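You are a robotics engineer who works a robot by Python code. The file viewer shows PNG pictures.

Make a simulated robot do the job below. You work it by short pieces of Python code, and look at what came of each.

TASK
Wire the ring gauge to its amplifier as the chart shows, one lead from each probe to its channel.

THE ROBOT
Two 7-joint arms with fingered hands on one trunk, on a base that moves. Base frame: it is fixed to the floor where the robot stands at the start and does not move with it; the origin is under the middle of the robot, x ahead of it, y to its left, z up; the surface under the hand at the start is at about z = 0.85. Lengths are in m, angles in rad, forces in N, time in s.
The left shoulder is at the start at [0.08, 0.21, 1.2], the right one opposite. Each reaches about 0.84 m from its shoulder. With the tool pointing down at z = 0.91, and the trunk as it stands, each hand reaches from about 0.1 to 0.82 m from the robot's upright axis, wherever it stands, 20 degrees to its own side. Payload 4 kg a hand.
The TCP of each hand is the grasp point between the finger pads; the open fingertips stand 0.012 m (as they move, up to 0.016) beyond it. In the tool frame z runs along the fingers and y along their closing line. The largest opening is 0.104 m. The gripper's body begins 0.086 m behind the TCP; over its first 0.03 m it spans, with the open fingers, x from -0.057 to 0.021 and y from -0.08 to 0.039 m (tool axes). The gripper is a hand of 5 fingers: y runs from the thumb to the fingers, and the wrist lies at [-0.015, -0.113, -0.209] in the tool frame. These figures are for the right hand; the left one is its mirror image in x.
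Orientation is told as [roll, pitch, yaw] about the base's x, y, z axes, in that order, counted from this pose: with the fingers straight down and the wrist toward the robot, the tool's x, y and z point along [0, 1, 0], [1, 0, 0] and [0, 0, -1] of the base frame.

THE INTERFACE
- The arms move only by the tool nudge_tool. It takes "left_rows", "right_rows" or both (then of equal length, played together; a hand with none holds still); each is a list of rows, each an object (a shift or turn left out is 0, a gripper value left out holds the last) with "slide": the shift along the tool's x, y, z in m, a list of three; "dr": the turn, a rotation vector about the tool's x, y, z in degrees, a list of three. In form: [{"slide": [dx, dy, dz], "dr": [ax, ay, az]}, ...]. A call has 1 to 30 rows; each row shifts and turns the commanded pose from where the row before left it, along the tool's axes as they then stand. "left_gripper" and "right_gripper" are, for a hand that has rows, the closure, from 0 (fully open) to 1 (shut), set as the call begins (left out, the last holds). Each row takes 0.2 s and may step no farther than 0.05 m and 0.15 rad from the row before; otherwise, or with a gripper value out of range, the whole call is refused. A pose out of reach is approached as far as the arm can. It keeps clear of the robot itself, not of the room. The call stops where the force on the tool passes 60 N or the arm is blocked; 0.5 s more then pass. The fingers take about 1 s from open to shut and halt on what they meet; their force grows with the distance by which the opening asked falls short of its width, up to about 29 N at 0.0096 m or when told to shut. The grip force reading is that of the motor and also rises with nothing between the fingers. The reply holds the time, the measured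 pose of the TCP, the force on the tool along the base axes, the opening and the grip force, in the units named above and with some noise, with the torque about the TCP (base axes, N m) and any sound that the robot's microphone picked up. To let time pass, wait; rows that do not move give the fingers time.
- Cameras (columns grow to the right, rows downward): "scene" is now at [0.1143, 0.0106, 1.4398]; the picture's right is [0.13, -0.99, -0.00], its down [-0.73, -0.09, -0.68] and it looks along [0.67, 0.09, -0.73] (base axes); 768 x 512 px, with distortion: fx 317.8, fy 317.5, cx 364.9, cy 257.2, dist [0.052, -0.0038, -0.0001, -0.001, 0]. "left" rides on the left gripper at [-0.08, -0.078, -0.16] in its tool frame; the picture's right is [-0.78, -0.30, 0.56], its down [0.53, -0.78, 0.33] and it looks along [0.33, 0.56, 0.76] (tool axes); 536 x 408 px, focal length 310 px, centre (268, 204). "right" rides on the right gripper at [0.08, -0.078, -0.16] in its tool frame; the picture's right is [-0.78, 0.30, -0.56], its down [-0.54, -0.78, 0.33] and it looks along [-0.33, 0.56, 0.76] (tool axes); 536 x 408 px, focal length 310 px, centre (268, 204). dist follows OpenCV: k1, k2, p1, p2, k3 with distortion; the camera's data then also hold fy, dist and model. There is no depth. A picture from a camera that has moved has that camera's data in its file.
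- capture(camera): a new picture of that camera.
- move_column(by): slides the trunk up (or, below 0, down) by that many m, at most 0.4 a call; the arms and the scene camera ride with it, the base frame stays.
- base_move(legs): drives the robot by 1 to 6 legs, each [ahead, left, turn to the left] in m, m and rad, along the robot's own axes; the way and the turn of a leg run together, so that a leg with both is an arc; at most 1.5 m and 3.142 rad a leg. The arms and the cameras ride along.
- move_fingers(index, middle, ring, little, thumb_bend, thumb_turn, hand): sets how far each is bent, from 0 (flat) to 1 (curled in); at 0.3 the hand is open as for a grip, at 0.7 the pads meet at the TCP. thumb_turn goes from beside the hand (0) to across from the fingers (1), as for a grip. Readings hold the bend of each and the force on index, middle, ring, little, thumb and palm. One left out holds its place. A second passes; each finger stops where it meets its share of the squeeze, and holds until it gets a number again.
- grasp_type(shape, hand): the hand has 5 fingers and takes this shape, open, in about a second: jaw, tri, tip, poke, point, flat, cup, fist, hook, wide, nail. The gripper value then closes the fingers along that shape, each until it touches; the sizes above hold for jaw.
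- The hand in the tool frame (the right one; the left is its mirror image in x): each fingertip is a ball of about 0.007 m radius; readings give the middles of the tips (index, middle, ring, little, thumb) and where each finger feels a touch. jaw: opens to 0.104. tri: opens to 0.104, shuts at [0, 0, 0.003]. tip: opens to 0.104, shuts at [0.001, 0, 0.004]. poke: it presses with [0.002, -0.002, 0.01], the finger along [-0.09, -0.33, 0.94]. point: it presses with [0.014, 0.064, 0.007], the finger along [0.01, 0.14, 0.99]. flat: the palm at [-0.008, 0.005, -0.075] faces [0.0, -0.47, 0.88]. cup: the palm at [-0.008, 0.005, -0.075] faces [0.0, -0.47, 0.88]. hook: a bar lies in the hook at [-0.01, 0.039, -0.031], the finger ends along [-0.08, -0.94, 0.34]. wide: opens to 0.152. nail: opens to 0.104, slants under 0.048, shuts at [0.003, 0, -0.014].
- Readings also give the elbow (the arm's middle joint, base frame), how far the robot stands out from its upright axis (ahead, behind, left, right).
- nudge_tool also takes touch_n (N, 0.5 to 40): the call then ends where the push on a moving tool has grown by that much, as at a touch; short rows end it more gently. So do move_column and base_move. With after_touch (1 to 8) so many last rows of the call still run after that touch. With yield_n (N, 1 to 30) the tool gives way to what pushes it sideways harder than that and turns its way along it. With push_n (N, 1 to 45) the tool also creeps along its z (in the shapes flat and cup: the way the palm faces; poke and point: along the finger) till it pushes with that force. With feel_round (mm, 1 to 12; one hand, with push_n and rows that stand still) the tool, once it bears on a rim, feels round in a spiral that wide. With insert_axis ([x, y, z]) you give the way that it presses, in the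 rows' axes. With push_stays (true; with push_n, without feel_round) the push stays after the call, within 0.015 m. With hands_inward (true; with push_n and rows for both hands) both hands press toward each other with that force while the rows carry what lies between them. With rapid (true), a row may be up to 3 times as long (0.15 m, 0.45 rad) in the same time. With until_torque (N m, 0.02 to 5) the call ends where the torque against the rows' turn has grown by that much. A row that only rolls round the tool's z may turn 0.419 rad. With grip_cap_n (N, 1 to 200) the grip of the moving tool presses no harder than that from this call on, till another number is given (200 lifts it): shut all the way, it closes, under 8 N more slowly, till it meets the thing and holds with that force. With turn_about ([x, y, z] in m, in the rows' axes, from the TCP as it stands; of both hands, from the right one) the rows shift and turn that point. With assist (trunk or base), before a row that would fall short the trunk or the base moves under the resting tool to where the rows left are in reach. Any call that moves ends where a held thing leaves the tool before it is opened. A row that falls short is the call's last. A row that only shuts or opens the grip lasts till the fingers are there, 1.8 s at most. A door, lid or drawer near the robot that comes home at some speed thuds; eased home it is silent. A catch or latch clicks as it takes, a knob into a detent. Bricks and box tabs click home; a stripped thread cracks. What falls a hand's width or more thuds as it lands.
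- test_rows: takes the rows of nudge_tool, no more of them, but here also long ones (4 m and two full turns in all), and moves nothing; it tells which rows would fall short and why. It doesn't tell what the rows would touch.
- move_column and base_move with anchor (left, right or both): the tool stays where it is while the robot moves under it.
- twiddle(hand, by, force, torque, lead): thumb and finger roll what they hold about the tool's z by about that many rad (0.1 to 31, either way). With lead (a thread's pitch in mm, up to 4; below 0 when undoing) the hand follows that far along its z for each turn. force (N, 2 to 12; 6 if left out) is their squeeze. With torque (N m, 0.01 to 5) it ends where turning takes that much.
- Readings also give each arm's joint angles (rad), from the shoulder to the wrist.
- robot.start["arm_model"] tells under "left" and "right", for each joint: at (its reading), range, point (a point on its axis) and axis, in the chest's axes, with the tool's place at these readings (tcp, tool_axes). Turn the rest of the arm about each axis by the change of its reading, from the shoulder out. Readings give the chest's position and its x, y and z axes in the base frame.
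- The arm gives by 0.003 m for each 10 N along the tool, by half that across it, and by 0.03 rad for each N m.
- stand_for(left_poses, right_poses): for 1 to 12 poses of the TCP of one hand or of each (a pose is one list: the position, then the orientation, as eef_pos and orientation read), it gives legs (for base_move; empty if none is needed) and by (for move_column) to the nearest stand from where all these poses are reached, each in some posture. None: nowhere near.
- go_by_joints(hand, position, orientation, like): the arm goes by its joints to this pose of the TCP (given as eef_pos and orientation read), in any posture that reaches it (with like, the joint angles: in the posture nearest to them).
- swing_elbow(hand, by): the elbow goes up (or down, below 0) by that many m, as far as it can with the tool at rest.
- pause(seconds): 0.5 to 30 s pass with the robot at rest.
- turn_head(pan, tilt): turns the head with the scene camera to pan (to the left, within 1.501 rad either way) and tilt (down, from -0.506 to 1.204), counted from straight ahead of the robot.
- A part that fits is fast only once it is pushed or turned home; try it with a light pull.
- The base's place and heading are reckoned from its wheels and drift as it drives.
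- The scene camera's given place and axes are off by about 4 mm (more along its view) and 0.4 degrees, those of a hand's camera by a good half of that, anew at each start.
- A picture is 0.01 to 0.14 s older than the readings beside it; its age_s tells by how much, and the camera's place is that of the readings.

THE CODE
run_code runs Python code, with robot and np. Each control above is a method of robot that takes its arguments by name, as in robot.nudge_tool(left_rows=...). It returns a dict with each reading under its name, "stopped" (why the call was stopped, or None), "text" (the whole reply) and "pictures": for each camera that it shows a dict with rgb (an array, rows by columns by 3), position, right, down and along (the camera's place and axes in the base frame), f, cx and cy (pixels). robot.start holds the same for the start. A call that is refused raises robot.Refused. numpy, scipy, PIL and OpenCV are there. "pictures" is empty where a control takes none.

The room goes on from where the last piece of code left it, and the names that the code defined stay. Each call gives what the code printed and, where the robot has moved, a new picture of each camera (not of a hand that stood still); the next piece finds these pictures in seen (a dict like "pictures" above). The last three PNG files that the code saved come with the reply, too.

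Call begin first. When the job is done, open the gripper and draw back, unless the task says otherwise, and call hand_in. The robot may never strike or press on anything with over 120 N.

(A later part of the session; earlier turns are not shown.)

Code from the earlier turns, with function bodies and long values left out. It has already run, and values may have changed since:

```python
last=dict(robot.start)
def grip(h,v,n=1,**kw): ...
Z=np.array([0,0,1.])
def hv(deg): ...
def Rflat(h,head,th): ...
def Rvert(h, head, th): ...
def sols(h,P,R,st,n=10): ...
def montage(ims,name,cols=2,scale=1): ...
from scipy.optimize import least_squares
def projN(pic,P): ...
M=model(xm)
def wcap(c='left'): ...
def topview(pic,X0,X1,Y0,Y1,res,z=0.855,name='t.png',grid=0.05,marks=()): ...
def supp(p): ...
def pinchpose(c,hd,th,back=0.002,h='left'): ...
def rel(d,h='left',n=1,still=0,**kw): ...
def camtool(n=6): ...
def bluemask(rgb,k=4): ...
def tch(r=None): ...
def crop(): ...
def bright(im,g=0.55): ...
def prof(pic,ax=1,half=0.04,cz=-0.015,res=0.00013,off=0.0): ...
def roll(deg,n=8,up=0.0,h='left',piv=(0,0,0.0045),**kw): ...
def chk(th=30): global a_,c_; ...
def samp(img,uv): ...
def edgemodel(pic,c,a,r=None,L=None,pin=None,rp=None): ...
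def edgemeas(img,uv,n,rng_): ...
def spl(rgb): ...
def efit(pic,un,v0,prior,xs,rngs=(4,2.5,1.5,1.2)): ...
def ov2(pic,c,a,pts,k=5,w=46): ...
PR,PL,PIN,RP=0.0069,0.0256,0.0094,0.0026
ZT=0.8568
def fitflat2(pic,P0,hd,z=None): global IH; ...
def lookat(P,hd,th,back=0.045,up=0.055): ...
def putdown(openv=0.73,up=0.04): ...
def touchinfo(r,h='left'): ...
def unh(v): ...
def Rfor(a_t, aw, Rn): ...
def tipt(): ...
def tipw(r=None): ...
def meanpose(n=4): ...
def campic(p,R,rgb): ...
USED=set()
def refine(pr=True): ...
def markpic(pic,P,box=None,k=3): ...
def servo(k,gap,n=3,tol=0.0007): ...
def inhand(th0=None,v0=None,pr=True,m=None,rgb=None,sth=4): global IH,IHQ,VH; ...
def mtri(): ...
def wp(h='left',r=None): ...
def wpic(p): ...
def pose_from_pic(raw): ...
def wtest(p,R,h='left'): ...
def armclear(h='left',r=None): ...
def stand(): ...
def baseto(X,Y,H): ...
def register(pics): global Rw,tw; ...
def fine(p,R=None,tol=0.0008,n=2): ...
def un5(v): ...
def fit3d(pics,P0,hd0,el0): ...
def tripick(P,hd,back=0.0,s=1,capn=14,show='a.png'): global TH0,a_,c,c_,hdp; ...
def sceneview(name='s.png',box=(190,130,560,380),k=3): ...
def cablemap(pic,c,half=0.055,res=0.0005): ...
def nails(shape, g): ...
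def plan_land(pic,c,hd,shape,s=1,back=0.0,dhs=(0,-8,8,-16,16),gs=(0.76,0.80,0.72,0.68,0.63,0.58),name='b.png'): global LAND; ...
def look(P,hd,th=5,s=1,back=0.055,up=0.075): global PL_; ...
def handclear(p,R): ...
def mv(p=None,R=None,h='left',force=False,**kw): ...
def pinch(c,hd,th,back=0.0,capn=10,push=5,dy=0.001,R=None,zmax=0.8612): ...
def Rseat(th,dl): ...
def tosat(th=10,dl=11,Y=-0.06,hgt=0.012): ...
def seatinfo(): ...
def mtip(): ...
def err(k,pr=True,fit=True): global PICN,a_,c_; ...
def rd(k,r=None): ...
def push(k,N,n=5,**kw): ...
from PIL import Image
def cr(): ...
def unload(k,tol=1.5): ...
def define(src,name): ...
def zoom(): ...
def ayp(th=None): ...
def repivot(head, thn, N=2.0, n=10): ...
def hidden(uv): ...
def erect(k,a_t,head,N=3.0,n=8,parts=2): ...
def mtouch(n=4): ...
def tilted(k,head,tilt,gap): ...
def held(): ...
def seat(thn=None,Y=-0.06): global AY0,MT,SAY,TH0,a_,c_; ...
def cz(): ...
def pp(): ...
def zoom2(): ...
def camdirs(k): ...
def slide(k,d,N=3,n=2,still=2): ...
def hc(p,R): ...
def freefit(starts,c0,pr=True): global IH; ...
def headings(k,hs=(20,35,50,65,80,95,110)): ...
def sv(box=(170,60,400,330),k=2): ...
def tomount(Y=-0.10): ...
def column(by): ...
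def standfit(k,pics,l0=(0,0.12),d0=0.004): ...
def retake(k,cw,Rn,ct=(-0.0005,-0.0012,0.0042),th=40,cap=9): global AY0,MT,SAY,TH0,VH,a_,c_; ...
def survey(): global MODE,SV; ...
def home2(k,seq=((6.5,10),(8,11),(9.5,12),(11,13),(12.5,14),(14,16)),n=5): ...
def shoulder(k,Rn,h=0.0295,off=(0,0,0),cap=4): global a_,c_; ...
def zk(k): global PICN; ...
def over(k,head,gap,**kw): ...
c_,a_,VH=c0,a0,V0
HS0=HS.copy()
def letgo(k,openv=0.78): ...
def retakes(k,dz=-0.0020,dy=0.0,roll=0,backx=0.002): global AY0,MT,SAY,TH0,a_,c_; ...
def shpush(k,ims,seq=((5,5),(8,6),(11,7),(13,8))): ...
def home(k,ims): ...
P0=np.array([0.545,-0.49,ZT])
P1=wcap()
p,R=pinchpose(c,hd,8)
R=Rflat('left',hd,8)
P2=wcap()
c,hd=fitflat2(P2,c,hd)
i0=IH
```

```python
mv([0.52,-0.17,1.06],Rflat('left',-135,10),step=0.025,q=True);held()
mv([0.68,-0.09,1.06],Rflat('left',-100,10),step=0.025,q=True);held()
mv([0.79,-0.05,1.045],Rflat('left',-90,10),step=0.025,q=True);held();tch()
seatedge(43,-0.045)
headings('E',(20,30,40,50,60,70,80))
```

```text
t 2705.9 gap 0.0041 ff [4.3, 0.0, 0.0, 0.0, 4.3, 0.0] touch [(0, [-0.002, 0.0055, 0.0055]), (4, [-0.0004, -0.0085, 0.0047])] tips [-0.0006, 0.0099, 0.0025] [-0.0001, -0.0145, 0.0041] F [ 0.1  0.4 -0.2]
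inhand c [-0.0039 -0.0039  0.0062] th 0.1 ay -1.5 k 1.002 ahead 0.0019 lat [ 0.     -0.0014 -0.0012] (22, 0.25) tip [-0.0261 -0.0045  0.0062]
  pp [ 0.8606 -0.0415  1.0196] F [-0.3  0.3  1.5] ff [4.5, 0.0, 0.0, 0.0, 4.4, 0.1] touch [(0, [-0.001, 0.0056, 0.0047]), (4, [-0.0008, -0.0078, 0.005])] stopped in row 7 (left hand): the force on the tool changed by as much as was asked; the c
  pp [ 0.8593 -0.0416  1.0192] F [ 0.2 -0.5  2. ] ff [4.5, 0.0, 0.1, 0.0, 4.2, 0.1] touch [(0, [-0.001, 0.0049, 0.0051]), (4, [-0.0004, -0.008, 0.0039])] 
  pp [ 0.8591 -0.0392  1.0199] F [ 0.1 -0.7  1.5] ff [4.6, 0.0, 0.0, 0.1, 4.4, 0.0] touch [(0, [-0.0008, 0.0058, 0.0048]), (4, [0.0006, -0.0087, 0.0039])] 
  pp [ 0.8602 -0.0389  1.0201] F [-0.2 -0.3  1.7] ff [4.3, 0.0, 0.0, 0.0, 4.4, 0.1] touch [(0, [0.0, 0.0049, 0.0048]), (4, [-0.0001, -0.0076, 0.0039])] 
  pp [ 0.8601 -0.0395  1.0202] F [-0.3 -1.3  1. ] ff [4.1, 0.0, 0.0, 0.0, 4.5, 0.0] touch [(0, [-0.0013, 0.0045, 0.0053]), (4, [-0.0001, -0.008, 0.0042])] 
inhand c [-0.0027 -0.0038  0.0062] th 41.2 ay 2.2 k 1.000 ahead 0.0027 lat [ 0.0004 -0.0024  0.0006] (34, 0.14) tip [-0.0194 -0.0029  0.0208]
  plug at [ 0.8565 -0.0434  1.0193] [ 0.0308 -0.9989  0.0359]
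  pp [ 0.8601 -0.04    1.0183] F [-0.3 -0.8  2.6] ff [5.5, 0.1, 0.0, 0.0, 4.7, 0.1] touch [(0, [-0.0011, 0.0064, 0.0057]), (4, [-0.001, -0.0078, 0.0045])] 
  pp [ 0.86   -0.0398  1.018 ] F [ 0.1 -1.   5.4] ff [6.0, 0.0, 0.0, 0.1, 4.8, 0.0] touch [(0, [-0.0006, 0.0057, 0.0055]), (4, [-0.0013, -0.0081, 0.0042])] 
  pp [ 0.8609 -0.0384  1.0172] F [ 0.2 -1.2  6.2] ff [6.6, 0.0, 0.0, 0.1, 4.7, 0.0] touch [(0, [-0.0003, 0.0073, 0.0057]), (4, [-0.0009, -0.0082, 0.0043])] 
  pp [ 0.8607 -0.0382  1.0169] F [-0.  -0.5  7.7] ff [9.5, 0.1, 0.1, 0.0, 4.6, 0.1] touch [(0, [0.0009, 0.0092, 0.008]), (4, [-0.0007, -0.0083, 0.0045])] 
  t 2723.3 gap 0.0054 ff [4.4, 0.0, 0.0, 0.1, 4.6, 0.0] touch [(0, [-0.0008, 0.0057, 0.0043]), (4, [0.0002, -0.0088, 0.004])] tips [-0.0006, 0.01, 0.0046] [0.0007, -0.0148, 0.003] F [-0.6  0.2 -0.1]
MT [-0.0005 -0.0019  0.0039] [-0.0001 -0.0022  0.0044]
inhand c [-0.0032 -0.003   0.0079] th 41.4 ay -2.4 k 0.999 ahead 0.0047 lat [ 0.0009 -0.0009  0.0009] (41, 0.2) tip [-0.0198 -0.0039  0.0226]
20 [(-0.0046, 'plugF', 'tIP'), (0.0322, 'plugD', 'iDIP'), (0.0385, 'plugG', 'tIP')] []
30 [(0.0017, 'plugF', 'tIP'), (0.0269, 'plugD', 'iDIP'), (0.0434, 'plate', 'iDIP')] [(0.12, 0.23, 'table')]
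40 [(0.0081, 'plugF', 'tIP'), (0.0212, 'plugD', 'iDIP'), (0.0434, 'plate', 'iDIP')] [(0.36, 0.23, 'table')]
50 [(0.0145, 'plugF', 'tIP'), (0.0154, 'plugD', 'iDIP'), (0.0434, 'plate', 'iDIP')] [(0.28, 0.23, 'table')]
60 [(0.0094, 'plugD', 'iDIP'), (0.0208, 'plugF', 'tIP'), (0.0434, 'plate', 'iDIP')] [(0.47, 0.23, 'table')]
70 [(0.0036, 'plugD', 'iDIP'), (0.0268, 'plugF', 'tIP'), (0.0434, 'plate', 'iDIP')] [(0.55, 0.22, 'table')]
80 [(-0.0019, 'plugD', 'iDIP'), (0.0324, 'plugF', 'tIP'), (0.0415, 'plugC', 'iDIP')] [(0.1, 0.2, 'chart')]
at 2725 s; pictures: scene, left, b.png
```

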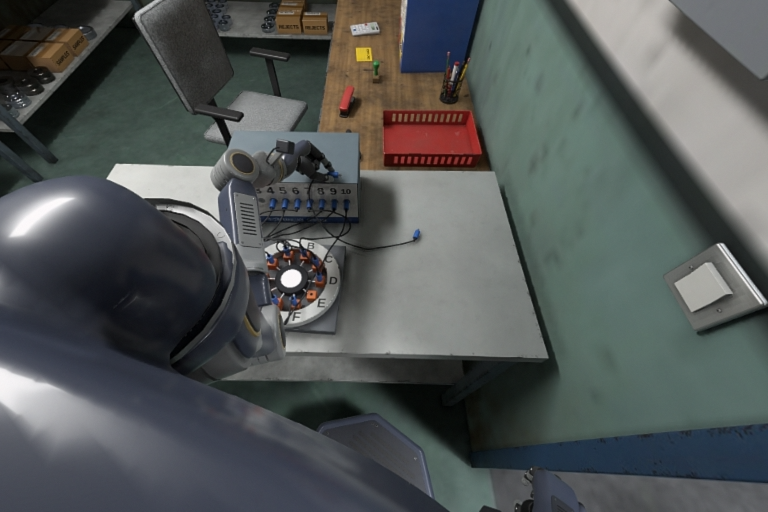

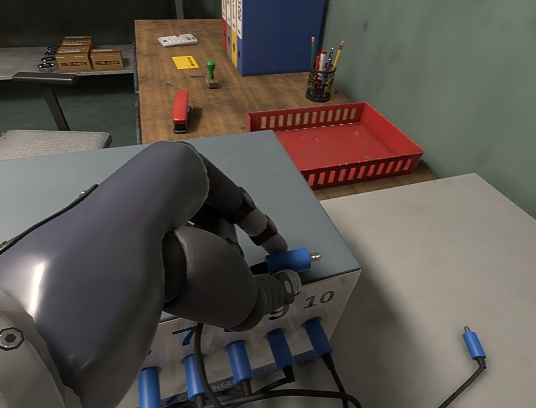

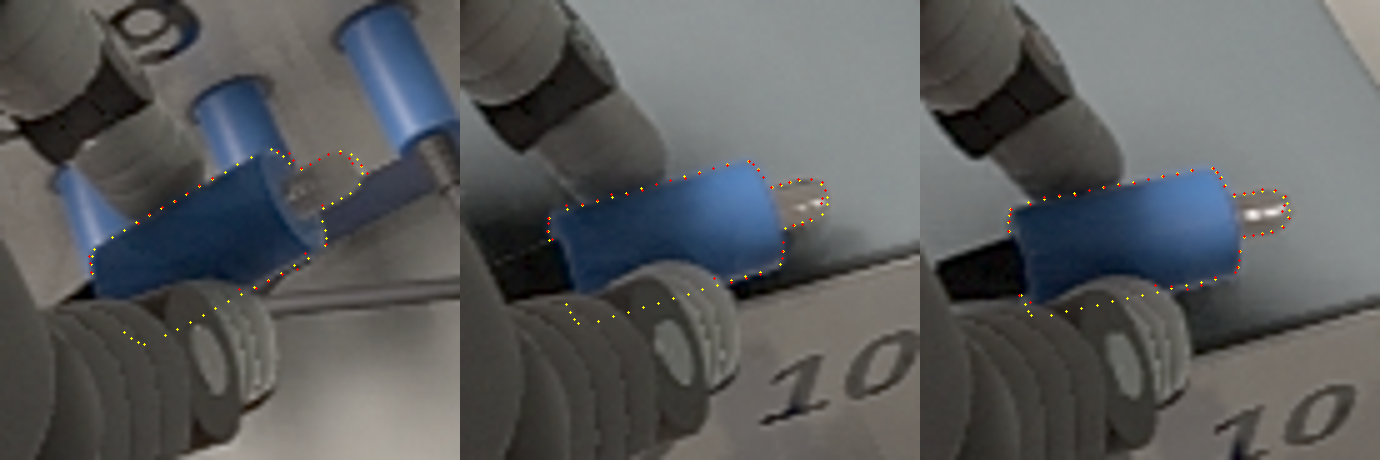

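```python
mv([0.84,-0.05,1.08],step=0.015,q=True);held()
toprobe('E',54,via=[0.60,-0.03,1.04])
```

```text
l t 2733.8 stop None p [ 0.6025 -0.0045  0.9627] z [ 0.46  0.59 -0.66] F [-0.2  0.8 -0.1] gap 0.007 gf 3.3 clr (0.264, 'table') el [0.15 0.05 1.14] q [ 0.43 -0.76 -0.26  2.13 -1.06 -0.6   0.03]
  t 2734.7 gap 0.007 ff [4.6, 0.0, 0.0, 0.1, 4.5, 0.0] touch [(0, [-0.0008, 0.005, 0.0047]), (4, [0.0001, -0.0083, 0.0046])] tips [-0.001, 0.0102, 0.0046] [-0.0004, -0.0142, 0.0031] F [ 0.3  0.  -0.4]
refine ['E'] [-0.0001 -0.0013 -0.0013 -0.0004  0.      0.    ] res 0.06
  tip-hole mm [ 0.5 -3.9 36.1] axis [-0.025 -0.073 -0.997] th 37.2 ay -1.0 (29, 0.22) by readings [-1.8 -1.5 37.1]
at 2735 s; pictures: scene, left, b.png
```

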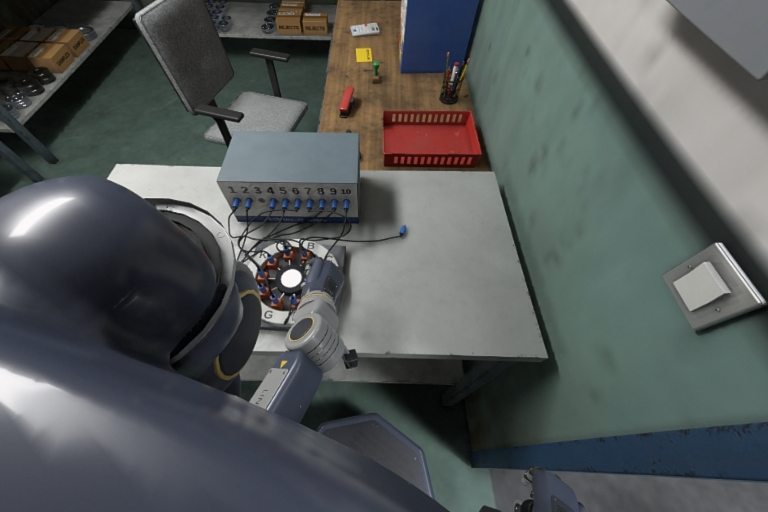

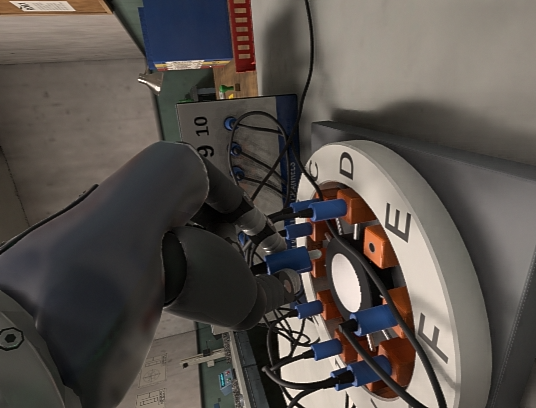

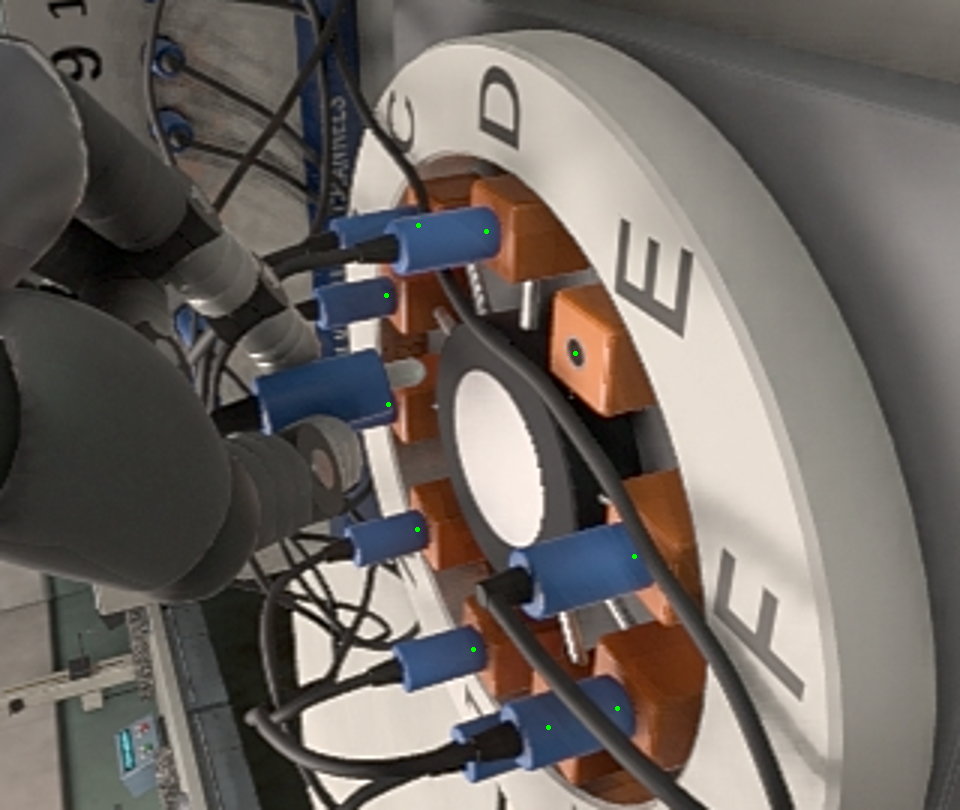

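```python
TH0=40;VH[3]=40;c_,a_=unh(VH)[:2]
p,R=over('E',54,0.014);mv(p,R,step=0.01,q=True);held();MT=mtouch(3).mean(0);e=errn('E',3);ims=[zoomk('E')]
rel(-(e-Z*0.006),n=3,still=2);e=errn('E',3);ims.append(zoomk('E'))
rel(-(e-Z*0.004)*0.8,n=2,still=2);e=errn('E',3);ims.append(zoomk('E'));rd('E');ims.append(IH[50:410])
Image.fromarray(np.hstack(ims)).save('b.png')
```

```text
e [-2.4 -3.5 15.8] th,ay [[32.6, -3.1], [32.6, -3.0], [32.6, -3.1]] (39, 0.22) axis [-0.11 -0.08 -0.99]
  e [0.9 2.5 6.8] th,ay [[35.2, -2.1], [34.2, -2.9], [33.8, -3.2]] (37, 0.22) axis [-0.1  -0.06 -0.99]
  e [ 3.1 -0.9  3. ] th,ay [[37.2, -1.3], [39.9, -2.6], [35.8, -1.7]] (34, 0.29) axis [-0.05 -0.05 -1.  ]
  rd [ 1.1 -1.1  3.3] F [-0.3  0.1 -0.3] ff 4.4 4.5 tips [-0.001, 0.0102, 0.0046] [-0.0004, -0.0142, 0.0031]  []
at 2739 s; pictures: scene, left, b.png
```

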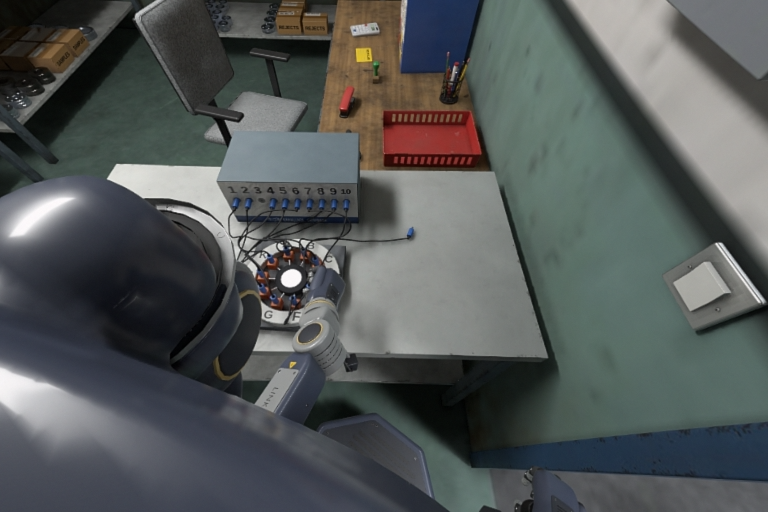

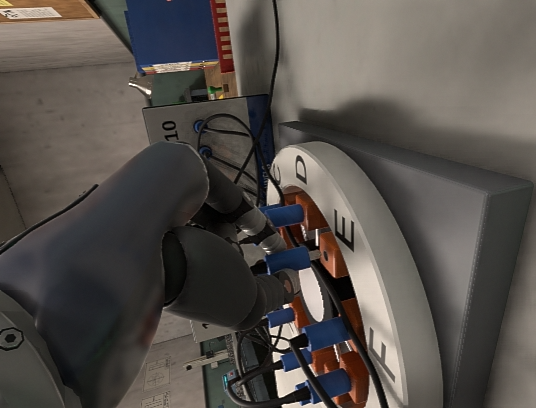

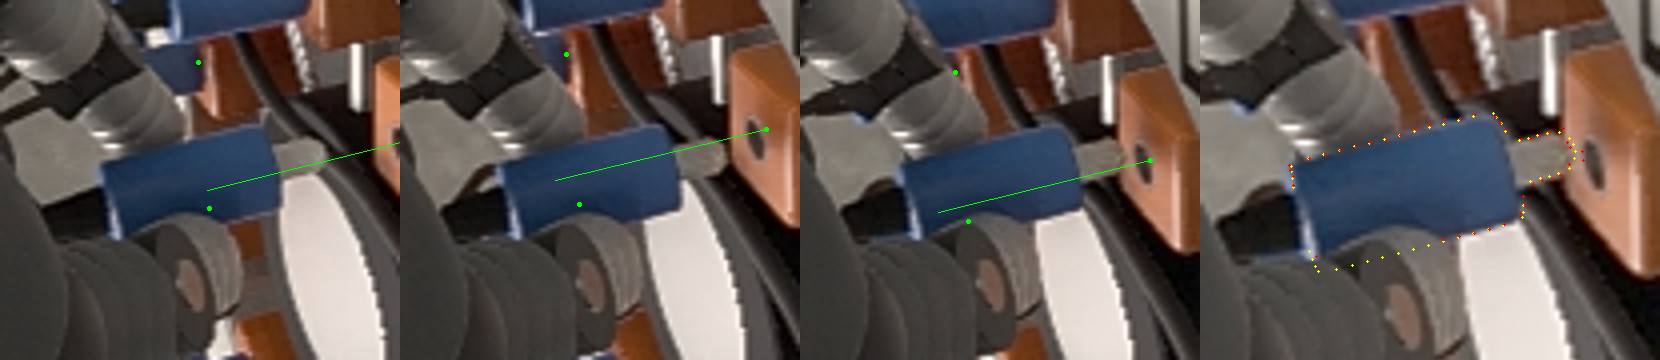

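```python
v,u=camdirs('E');TH0=37
rel(-u*0.0018-v*0.0007,n=2,still=2);e=errn('E',2);rd('E');ims=[zoomk('E')]
o,v,u=enter('E',ims)
Image.fromarray(np.hstack(ims)).save('b.png');tch()
```

```text
e [-0.7 -0.7  3.9] th,ay [[34.4, -2.5], [35.0, -2.2]] (35, 0.32) axis [-0.07 -0.06 -1.  ]
  rd [-0.3  2.   2.8] F [ 0.  -0.  -0.3] ff 4.5 4.4 tips [-0.001, 0.0102, 0.0046] [-0.0004, -0.0142, 0.0031]  []
  rd [-2.8  0.3 -0.1] F [0.3 0.  1.6] ff 4.9 4.5 tips [-0.0004, 0.0094, 0.0052] [-0.0001, -0.0145, 0.0036]  []
  middle: view 2.7 across -0.6 depth -0.3 mm; lean across 0.9, th 35.1 (36, 0.2)
  t 2742.5 gap 0.005 ff [4.9, 0.0, 0.1, 0.0, 4.5, 0.0] touch [(0, [-0.0007, 0.005, 0.0039]), (4, [0.0005, -0.0085, 0.0037])] tips [-0.0004, 0.0094, 0.0052] [-0.0001, -0.0145, 0.0036] F [0.3 0.  1.6]
at 2742 s; pictures: scene, left, b.png
```

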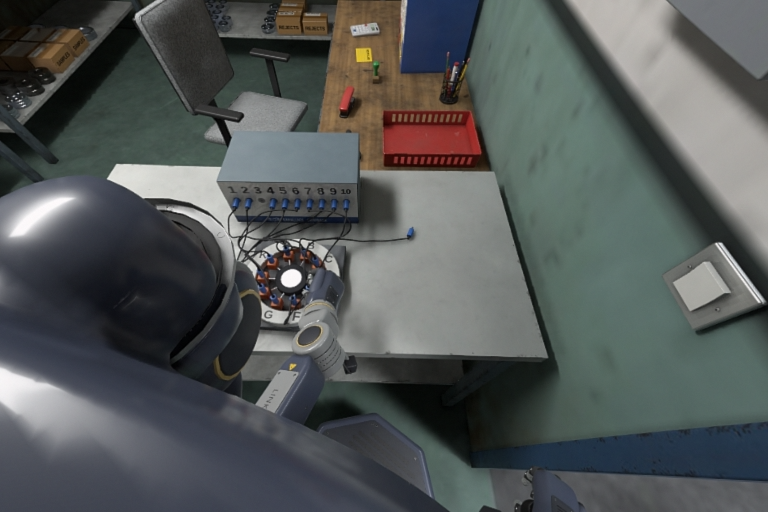

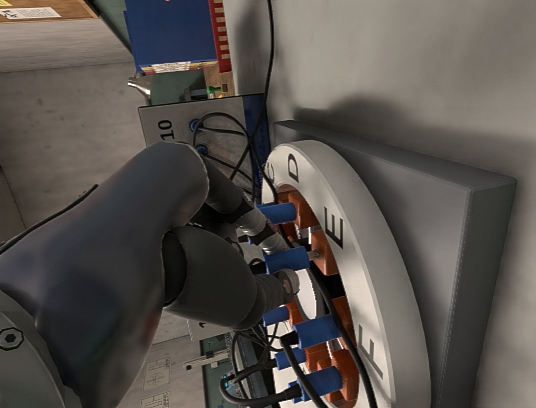

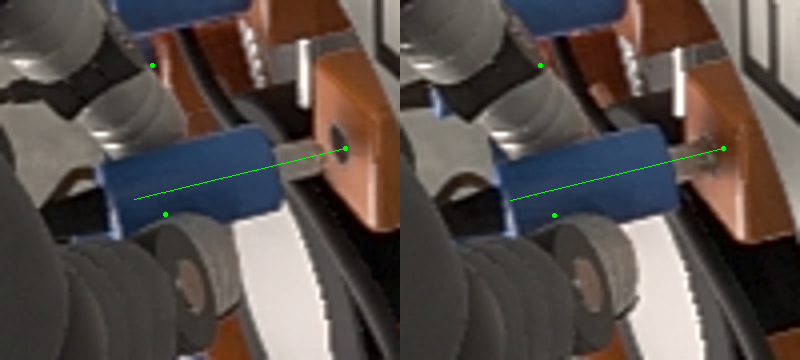

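```python
ims=[]
r=slide('E',-v*0.0012,N=3.5,n=2,still=2);o,v,u=cerr('E');ims.append(zoomk('E'))
r=push('E',5,n=5,grip_cap_n=9);o,v,u=cerr('E');ims.append(zoomk('E'))
Image.fromarray(np.hstack(ims)).save('b.png');tch()
```

```text
rd [-1.8 -0.5 -1.3] F [0.7 0.4 2.9] ff 7.9 7.6 tips [-0.001, 0.0096, 0.0042] [-0.0001, -0.0145, 0.0036]  []
  middle: view 3.3 across -0.2 depth 1.4 mm; lean across 0.4, th 35.8 (37, 0.22)
  rd [-2.2 -0.6 -1.8] F [ 0.6 -0.2  3.8] ff 10.9 10.0 tips [-0.0018, 0.0097, 0.0051] [-0.0001, -0.0132, 0.003]  []
  middle: view 2.1 across 1.7 depth 1.8 mm; lean across -1.6, th 37.0 (30, 0.22)
  t 2744.6 gap 0.0048 ff [10.9, 0.0, 0.1, 0.1, 10.0, 0.0] touch [(0, [-0.0019, 0.0059, 0.0035]), (4, [0.0, -0.0074, 0.0043])] tips [-0.0018, 0.0097, 0.0051] [-0.0001, -0.0132, 0.003] F [ 0.6 -0.2  3.8]
at 2745 s; pictures: scene, b.png
```

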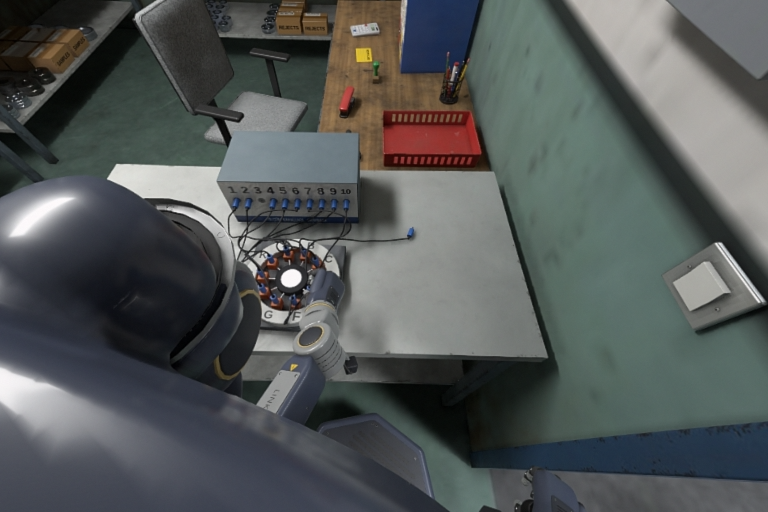

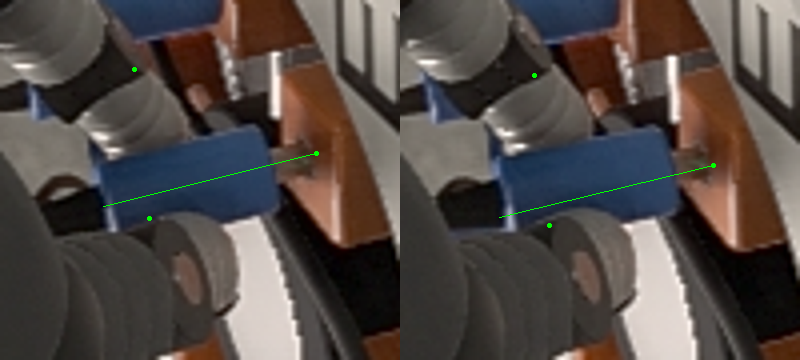

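```python
ims=[]
r=slide('E',-v*0.0012-u*0.0008,N=6,n=2,still=2);o,v,u=cerr('E');ims.append(zoomk('E'))
ok=home2('E',seq=((7.5,10),(9,12),(10,13)));o,v,u=cerr('E');ims.append(zoomk('E'));print(ok)
Image.fromarray(np.hstack(ims)).save('b.png');tch()
```

```text
rd [-4.  -0.5 -3.9] F [ 1.1 -0.   5.3] ff 10.4 9.7 tips [-0.0016, 0.01, 0.0042] [-0.0011, -0.0134, 0.0039]  []
  middle: view -0.8 across -0.5 depth 2.3 mm; lean across -0.8, th 36.7 (35, 0.2)
  rd [-3.8 -0.9 -4.2] F [ 0.5 -0.2  6. ] ff 11.1 10.4 tips [-0.0003, 0.0094, 0.0035] [-0.0007, -0.0133, 0.0033]  []
  rd [-4.3 -0.1 -4.8] F [0.3 0.1 7.7] ff 13.6 13.4 tips [-0.001, 0.0096, 0.0047] [-0.0007, -0.0133, 0.0033]  []
  rd [ -8.1  -6.1 -14.1] F [-4.3 -6.2  4.5] ff 7.2 12.3 tips [-0.002, 0.0053, 0.0027] [0.0014, -0.0059, 0.0013]  []
  pinch collapsed
  rd [ -8.3  -5.1 -14.4] F [-5.6 -7.5  0.9] ff 6.1 7.8 tips [-0.0015, 0.0054, 0.0032] [-0.0002, -0.0071, 0.0016]  []
  middle: view -6.2 across 2.3 depth 12.1 mm; lean across -0.0, th 37.0 (6, 0.29)
False
  t 2752.1 gap 0.0041 ff [6.1, 0.0, 0.0, 0.1, 7.8, 0.1] touch [(0, [0.0007, 0.0028, 0.0071]), (4, [0.0023, -0.0028, 0.0046])] tips [-0.0015, 0.0054, 0.0032] [-0.0002, -0.0071, 0.0016] F [-5.6 -7.5  0.9]
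at 2752 s; pictures: scene, left, b.png
```

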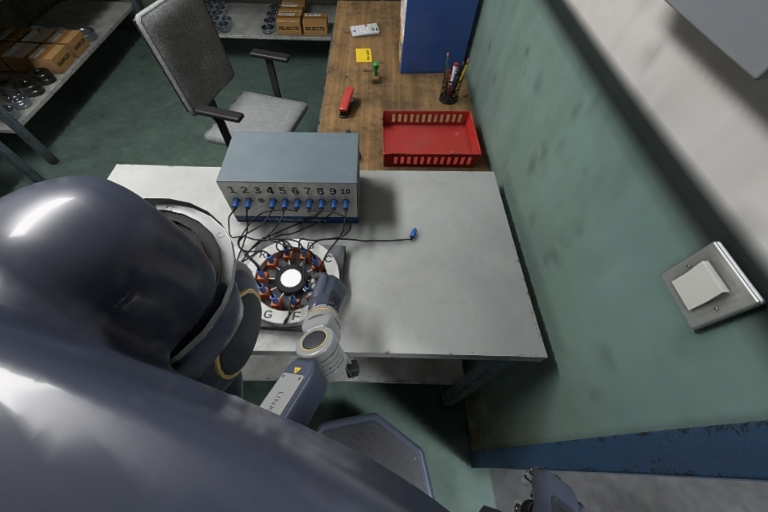

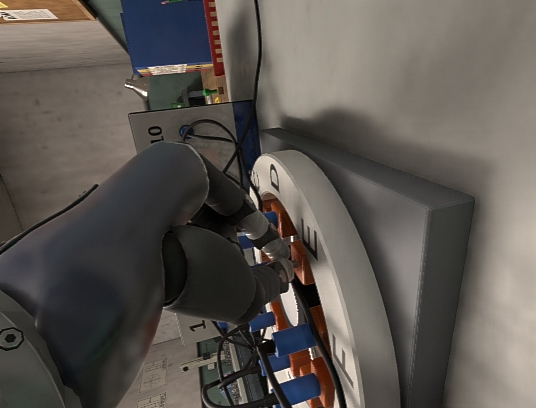

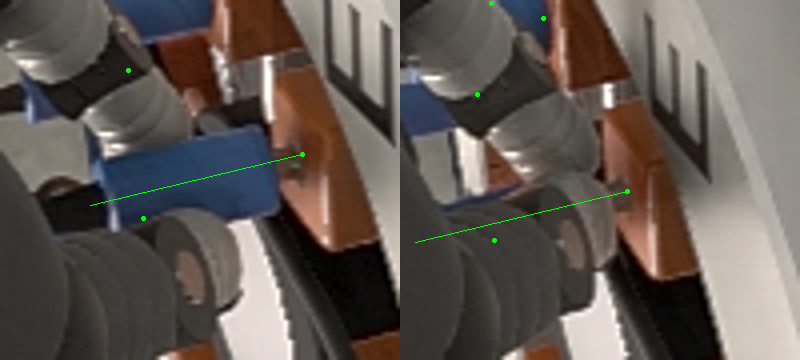

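```python
r=rel(-hv(54)*0.007+Z*0.004,n=3,still=1,grip_cap_n=4);touchinfo(r)
grip('left',0.81,n=3)
Rn=Rvert('left',54,41)
pn=M['E']+Z*0.039-Rn@np.array([-0.0006,-0.0008,0.0036])
mv(pn-hv(54)*0.016+Z*0.004,Rn,step=0.006,q=True,force=True)
p_,R_,PA=refine()
r=rel([-0.005,-0.008,0.05],n=3)
mv([0.62,0.03,1.07],Rflat('left',-90,0),step=0.025,q=True)
p_,R_,PC=refine()
cw,aw_=standfit('E',[PA,PC],l0=(0.06,0.08),d0=0.0045)
```

```text
pp [ 0.5996 -0.0082  0.9131] F [-0.9 -2.3  0.4] ff [0.0, 0.0, 0.1, 0.0, 1.3, 0.1] touch [(4, [0.0025, -0.0027, 0.0062])] 
refine [] [0. 0. 0. 0. 0. 0.] res None
refine [] [0. 0. 0. 0. 0. 0.] res None
stand lean [4.8422 4.8934] depth 0.003173823729018357 off [-0.0024 -0.0022] c [ 0.6026 -0.0012  0.9143]
at 2761 s; pictures: scene, left, a.png
```

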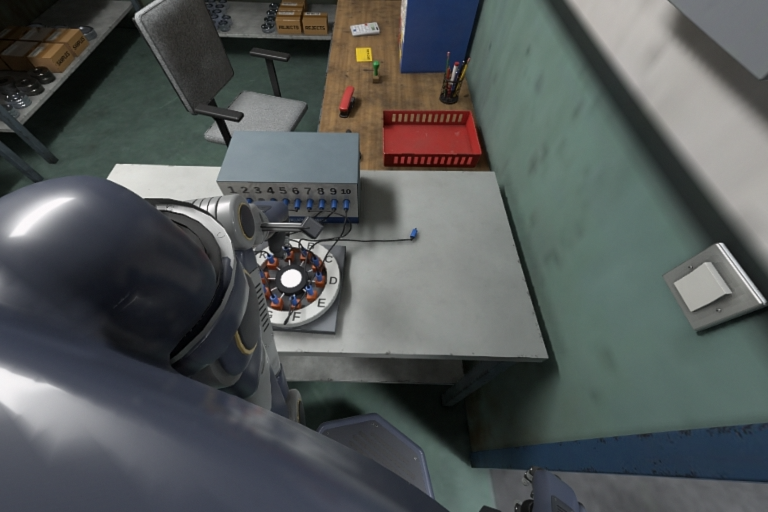

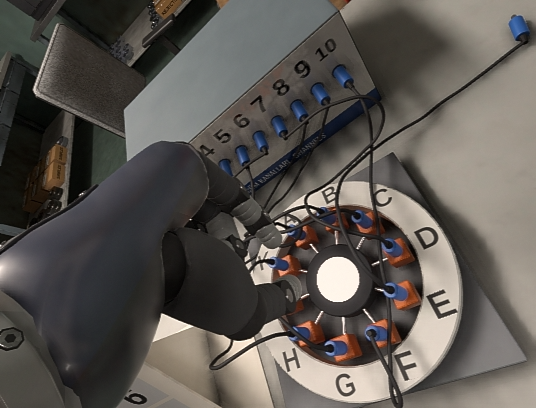

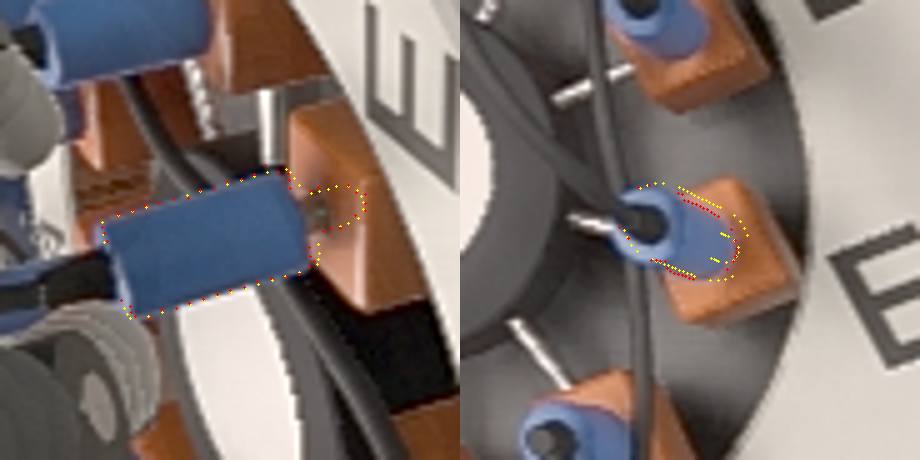

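```python
def regplugs(pic,ks,show=None,rngs=(5,3.5,2.5,1.5)):
    img=spl(pic['rgb']);v=np.zeros(3)
    def mod(k,v):
        aw=axisk(k);return M[k]+v-aw*(PL/2+0.0003),aw
    for rg in rngs:
        T_=[]
        for k in ks:
            uv,n=edgemodel(pic,*mod(k,v));off,wt=edgemeas(img,uv,n,rg)
            # leave out the pin
            c,a=mod(k,v);t0=projN(pic,c+a*PL/2);t1=projN(pic,c+a*(PL/2+PIN));dd=t1-t0
            pin=(((uv-t0)@dd)/(dd@dd)>0.25)&(np.abs((uv-t0)@np.array([-dd[1],dd[0]]))/np.linalg.norm(dd)<0.0035*pic['f']/np.linalg.norm(c-pic['position']))
            T_.append((uv+off[:,None]*n,n,wt*(~pin)))
        g=lambda v:np.r_[np.concatenate([((edgemodel(pic,*mod(k,v))[0]-t)*n).sum(1)*wt/0.5 for k,(t,n,wt) in zip(ks,T_)]),v/0.003]
        v=least_squares(g,v,loss='cauchy',x_scale=[.001]*3).x
    if show: montage([ov2(pic,*mod(k,v),t[0][t[2]>0],k=3) for k,t in zip(ks,T_)],show,len(ks))
    print('seen minus model',np.round(v*1000,1));return v
vA=regplugs(PA,['D','F','G','J'],'b.png');vC=regplugs(PC,['D','F','G','H','C'],'c.png')
PA2=dict(PA);PA2['position']=PA['position']-vA;PC2=dict(PC);PC2['position']=PC['position']-vC
cw,aw_=standfit('E',[PA2,PC2],l0=(0.06,0.08),d0=0.0045)
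```

```text
        if f and f[1]>(0.7 if isinstance(k,str) else 0.8) and not hidden(f[0]): ob.append((k,f[0]))
        return np.concatenate([(projN(q,M[k])-uv)/(0.4 if isinstance(k,str)==(MODE=='p') else 1.5) for k,uv in ob]+[v[:3]/0.0012,v[3:]/0.003])
    so=least_squares(f,np.zeros(6),loss='soft_l1',x_scale=0.001);v=so.x
    if pr: print('refine',[k for k,uv in ob],v,'res',np.round(np.abs(so.fun[:-6]).mean()*0.4,2) if ob else None)
    p2,R2=p+v[:3],Rot.from_rotvec(v[3:]).as_matrix()@R
    return p2,R2,campic(p2,R2,raw['rgb'])

seen minus model [1.5 0.3 0.8]
seen minus model [-0.8  0.6 -0.2]
stand lean [8.315  6.8383] depth 0.004671877820001331 off [-0.0021 -0.0013] c [0.6039 0.     0.9126]
at 2761 s; pictures: b.png, c.png, a.png
```

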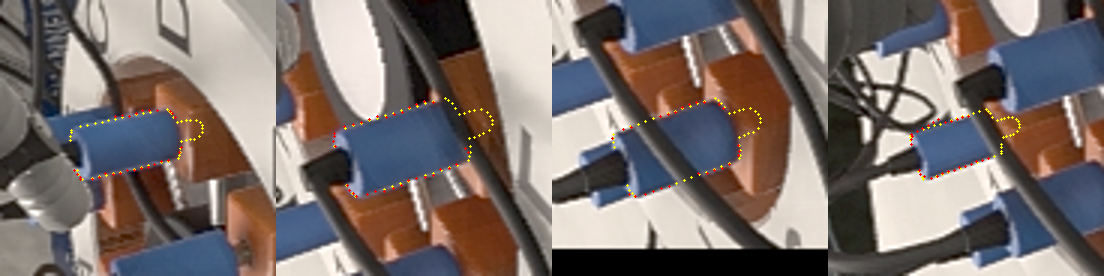

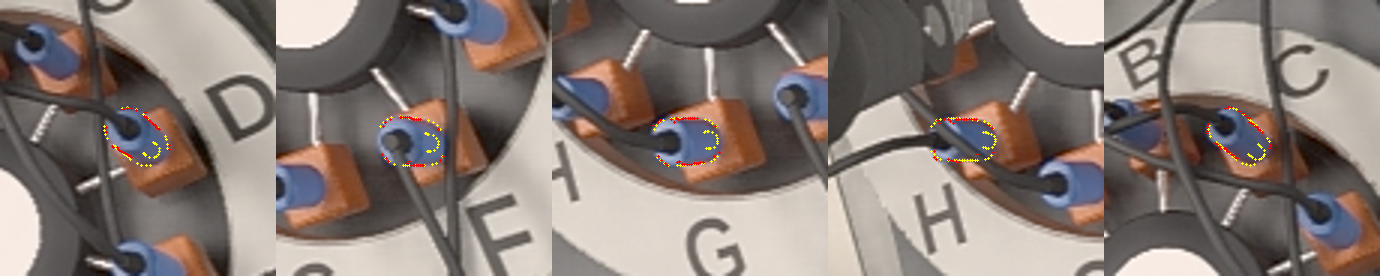

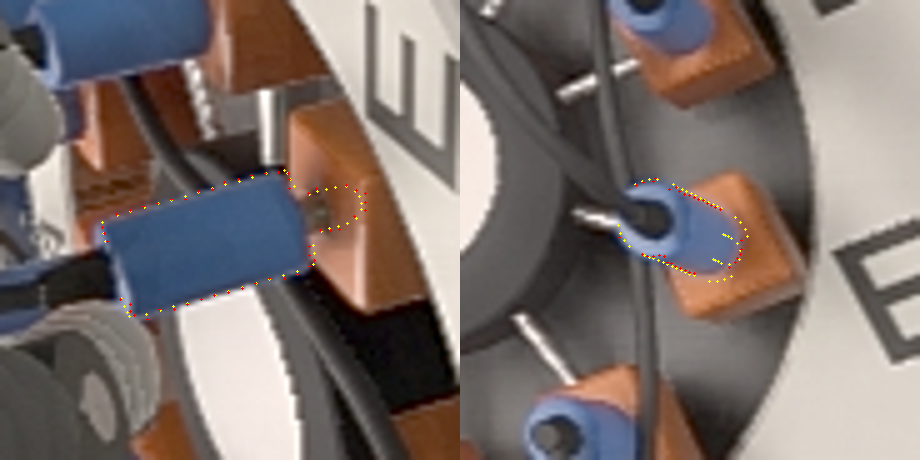

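```python
def ray(pic,uv):
    d=pic['along']+pic['right']*(uv[0]-pic['cx'])/pic['f']+pic['down']*(uv[1]-pic['cy'])/pic['f'];return d/np.linalg.norm(d)
def crop2uv(pic,c,a,x,y,k=5,w=46):
    uv=projN(pic,c+a*0.004);return np.array([int(uv[0])-w+(x+.5)/k-.5,int(uv[1])-w+(y+.5)/k-.5])
uA=crop2uv(PA2,cw,aw_,75,282);uC=crop2uv(PC2,cw,aw_,650-460,216)
f=lambda P:np.r_[projN(PA2,P)-uA,projN(PC2,P)-uC]
so=least_squares(f,cw-aw_*0.019,x_scale=.001);REL=so.x;print(REL,so.fun,REL-M['E'],M['E'])
Image.fromarray(np.hstack([markpic(PA2,[REL,M['E']],box=(int(uA[0])-30,int(uA[1])-45,int(uA[0])+70,int(uA[1])+35),k=5),markpic(PC2,[REL,M['E']],box=(int(uC[0])-40,int(uC[1])-40,int(uC[0])+60,int(uC[1])+40),k=5)])).save('b.png')
```

```text
[0.6048 0.0012 0.9317] [-0.04   -0.182  -0.132   0.2149] [0.0013 0.0019 0.0363] [ 0.6035 -0.0007  0.8954]
at 2761 s; pictures: b.png
```

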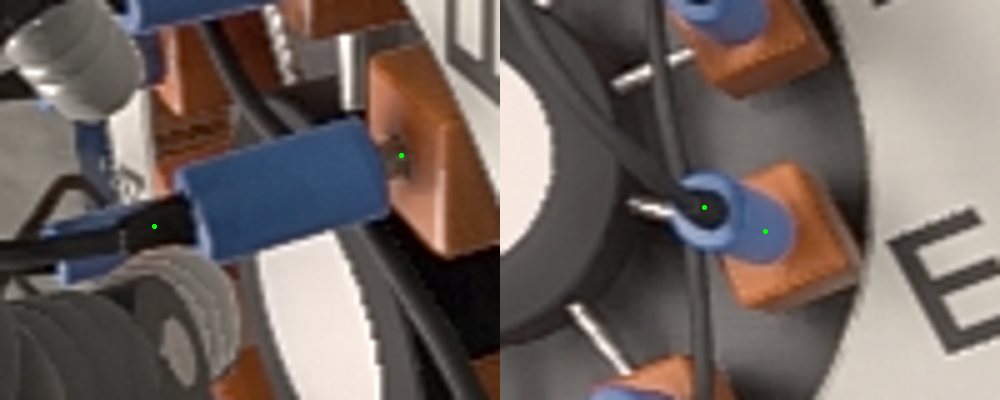

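```python
grip('left',0.81,n=1)
mv([0.60,-0.02,1.04],Rflat('left',-105,-15),step=0.025,q=True)
off=(REL-M['E'])*[1,1,0];pn=M['E']+Z*0.0385+off-Rn@np.array([-0.0006,-0.0008,0.0036])
mv(pn-hv(54)*0.02+Z*0.03,Rn,q=True);mv(pn-hv(54)*0.012+Z*0.003,Rn,step=0.01,q=True);fine(pn-hv(54)*0.012+Z*0.003,Rn)
p_,R_,PB=refine();vB=regplugs(PB,['D','F','G','J']);print(p_-wp()[0])
o2=off+(vB-(p_-wp()[0]))*[0.8,0.8,0]+hv(54)*0.0003;print(o2)
shoulder('E',Rn,h=0.0298,off=o2);ims=[zk('E')]
f=last['left_finger forces'];t=np.array(last['left_fingertips'])
if min(f[0],f[4])>2 and t[0][1]-t[4][1]>0.0145:
    r=slide('E',-off-Rn[:,1]*0.002,N=3.5,n=4,still=1);touchinfo(r);ims.append(zk('E'))
montage(ims,'b.png',3)
```

```text
refine [] [0. 0. 0. 0. 0. 0.] res None
seen minus model [0.5 2.  1.8]
[ 0.0011 -0.0003  0.0023]
[0.001  0.0039 0.    ]
  pp [0.6063 0.0037 0.9344] F [-0.1 -0.2  0.2] ff [3.0, 0.1, 0.0, 0.1, 2.9, 0.0] touch [(0, [-0.0022, 0.0031, 0.0039]), (4, [-0.0009, -0.0025, 0.0024])] 
  rd [ 2.   4.9 -5.6] F [-0.1 -0.2  0.2] ff 3.0 2.9 tips [-0.0012, 0.0079, 0.0038] [-0.0003, -0.009, 0.0031]  []
  rd [ 0.6  3.7 -6.2] F [1.6 0.2 2.8] ff 4.7 3.5 tips [-0.0012, 0.0079, 0.0038] [0.0009, -0.0094, 0.0028]  []
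  pp [0.6046 0.0025 0.9338] F [1.6 0.2 2.8] ff [4.7, 0.1, 0.0, 0.0, 3.5, 0.1] touch [(0, [-0.0023, 0.0034, 0.004]), (4, [0.0006, -0.0019, 0.0029])]
at 2773 s; pictures: scene, left, b.png
```

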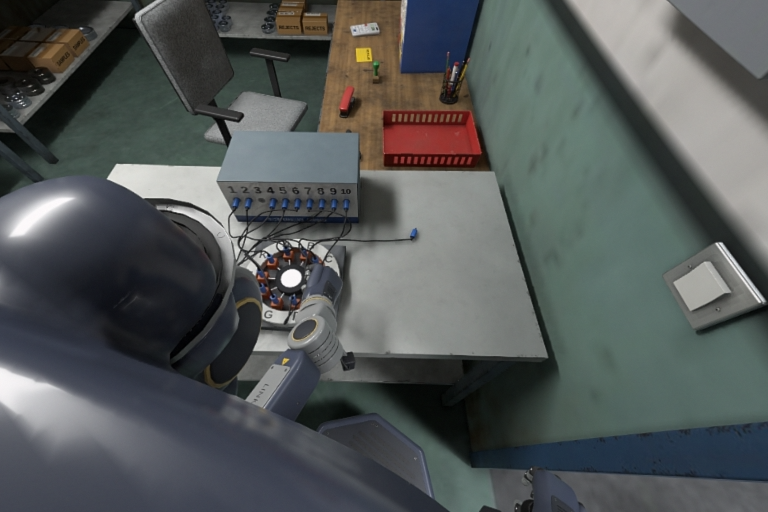

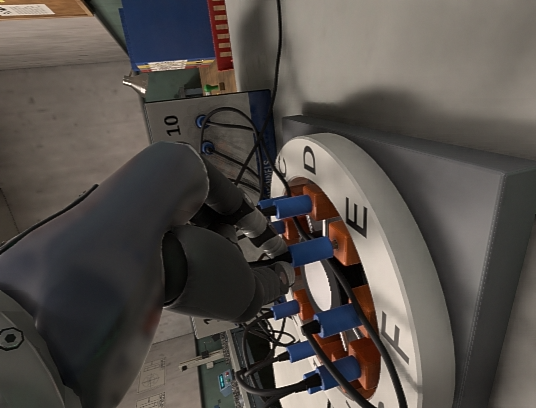

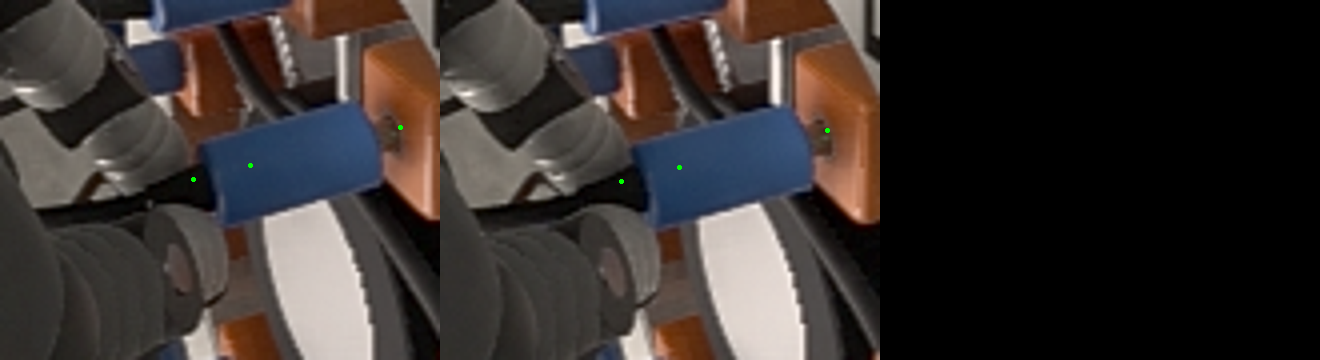

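```python
ims=[];slide('E',-hv(54)*0.001,N=4,n=2,still=1);ok=shpush('E',ims);print(ok);montage(ims,'b.png',3)
```

```text
rd [ 0.2  3.3 -6.4] F [0.6 0.2 4.1] ff 4.8 3.7 tips [-0.0012, 0.0079, 0.0038] [0.0009, -0.0094, 0.0028]  []
  rd [ 0.3  2.7 -6. ] F [ 0.6 -0.1  4.6] ff 6.3 5.0 tips [-0.0022, 0.0079, 0.0051] [0.0009, -0.0094, 0.0028]  []
  pp [0.6043 0.0014 0.934 ] F [ 0.6 -0.1  4.6] ff [6.3, 0.0, 0.0, 0.0, 5.0, 0.1] touch [(0, [-0.0022, 0.0039, 0.0051]), (4, [-0.0003, -0.0037, 0.0032])] 
  rd [ 1.   2.5 -6.1] F [ 0.8 -0.1  6.5] ff 7.5 6.0 tips [-0.0011, 0.0074, 0.0039] [0.0016, -0.0081, 0.0025]  []
  pp [0.6049 0.0012 0.9339] F [ 0.8 -0.1  6.5] ff [7.5, 0.0, 0.0, 0.1, 6.0, 0.1] touch [(0, [-0.003, 0.0042, 0.0041]), (4, [0.0, -0.0023, 0.0033])] 
  rd [ 1.8  3.4 -9. ] F [ 1.2 -0.4  9.2] ff 9.8 6.3 tips [-0.0012, 0.0092, 0.0057] [0.0033, -0.0079, 0.0026]  []
  pp [0.6056 0.0023 0.931 ] F [ 1.2 -0.4  9.2] ff [9.8, 0.0, 0.0, 0.0, 6.3, 0.0] touch [(0, [-0.0022, 0.0046, 0.005]), (4, [0.0012, -0.0018, 0.0019])] 
  rd [  2.4   2.7 -12.7] F [ 1.4 -0.8 10. ] ff 10.7 7.5 tips [-0.0012, 0.0092, 0.0057] [0.0029, -0.0073, 0.0022]  [('heard', 'snap')]
     ['heard: snap']
  pp [0.6062 0.0015 0.9273] F [ 1.4 -0.8 10. ] ff [10.7, 0.0, 0.0, 0.0, 7.5, 0.0] touch [(0, [-0.0022, 0.0047, 0.0052]), (4, [0.001, -0.0021, 0.0017])] 
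True
at 2778 s; pictures: scene, left, b.png
```

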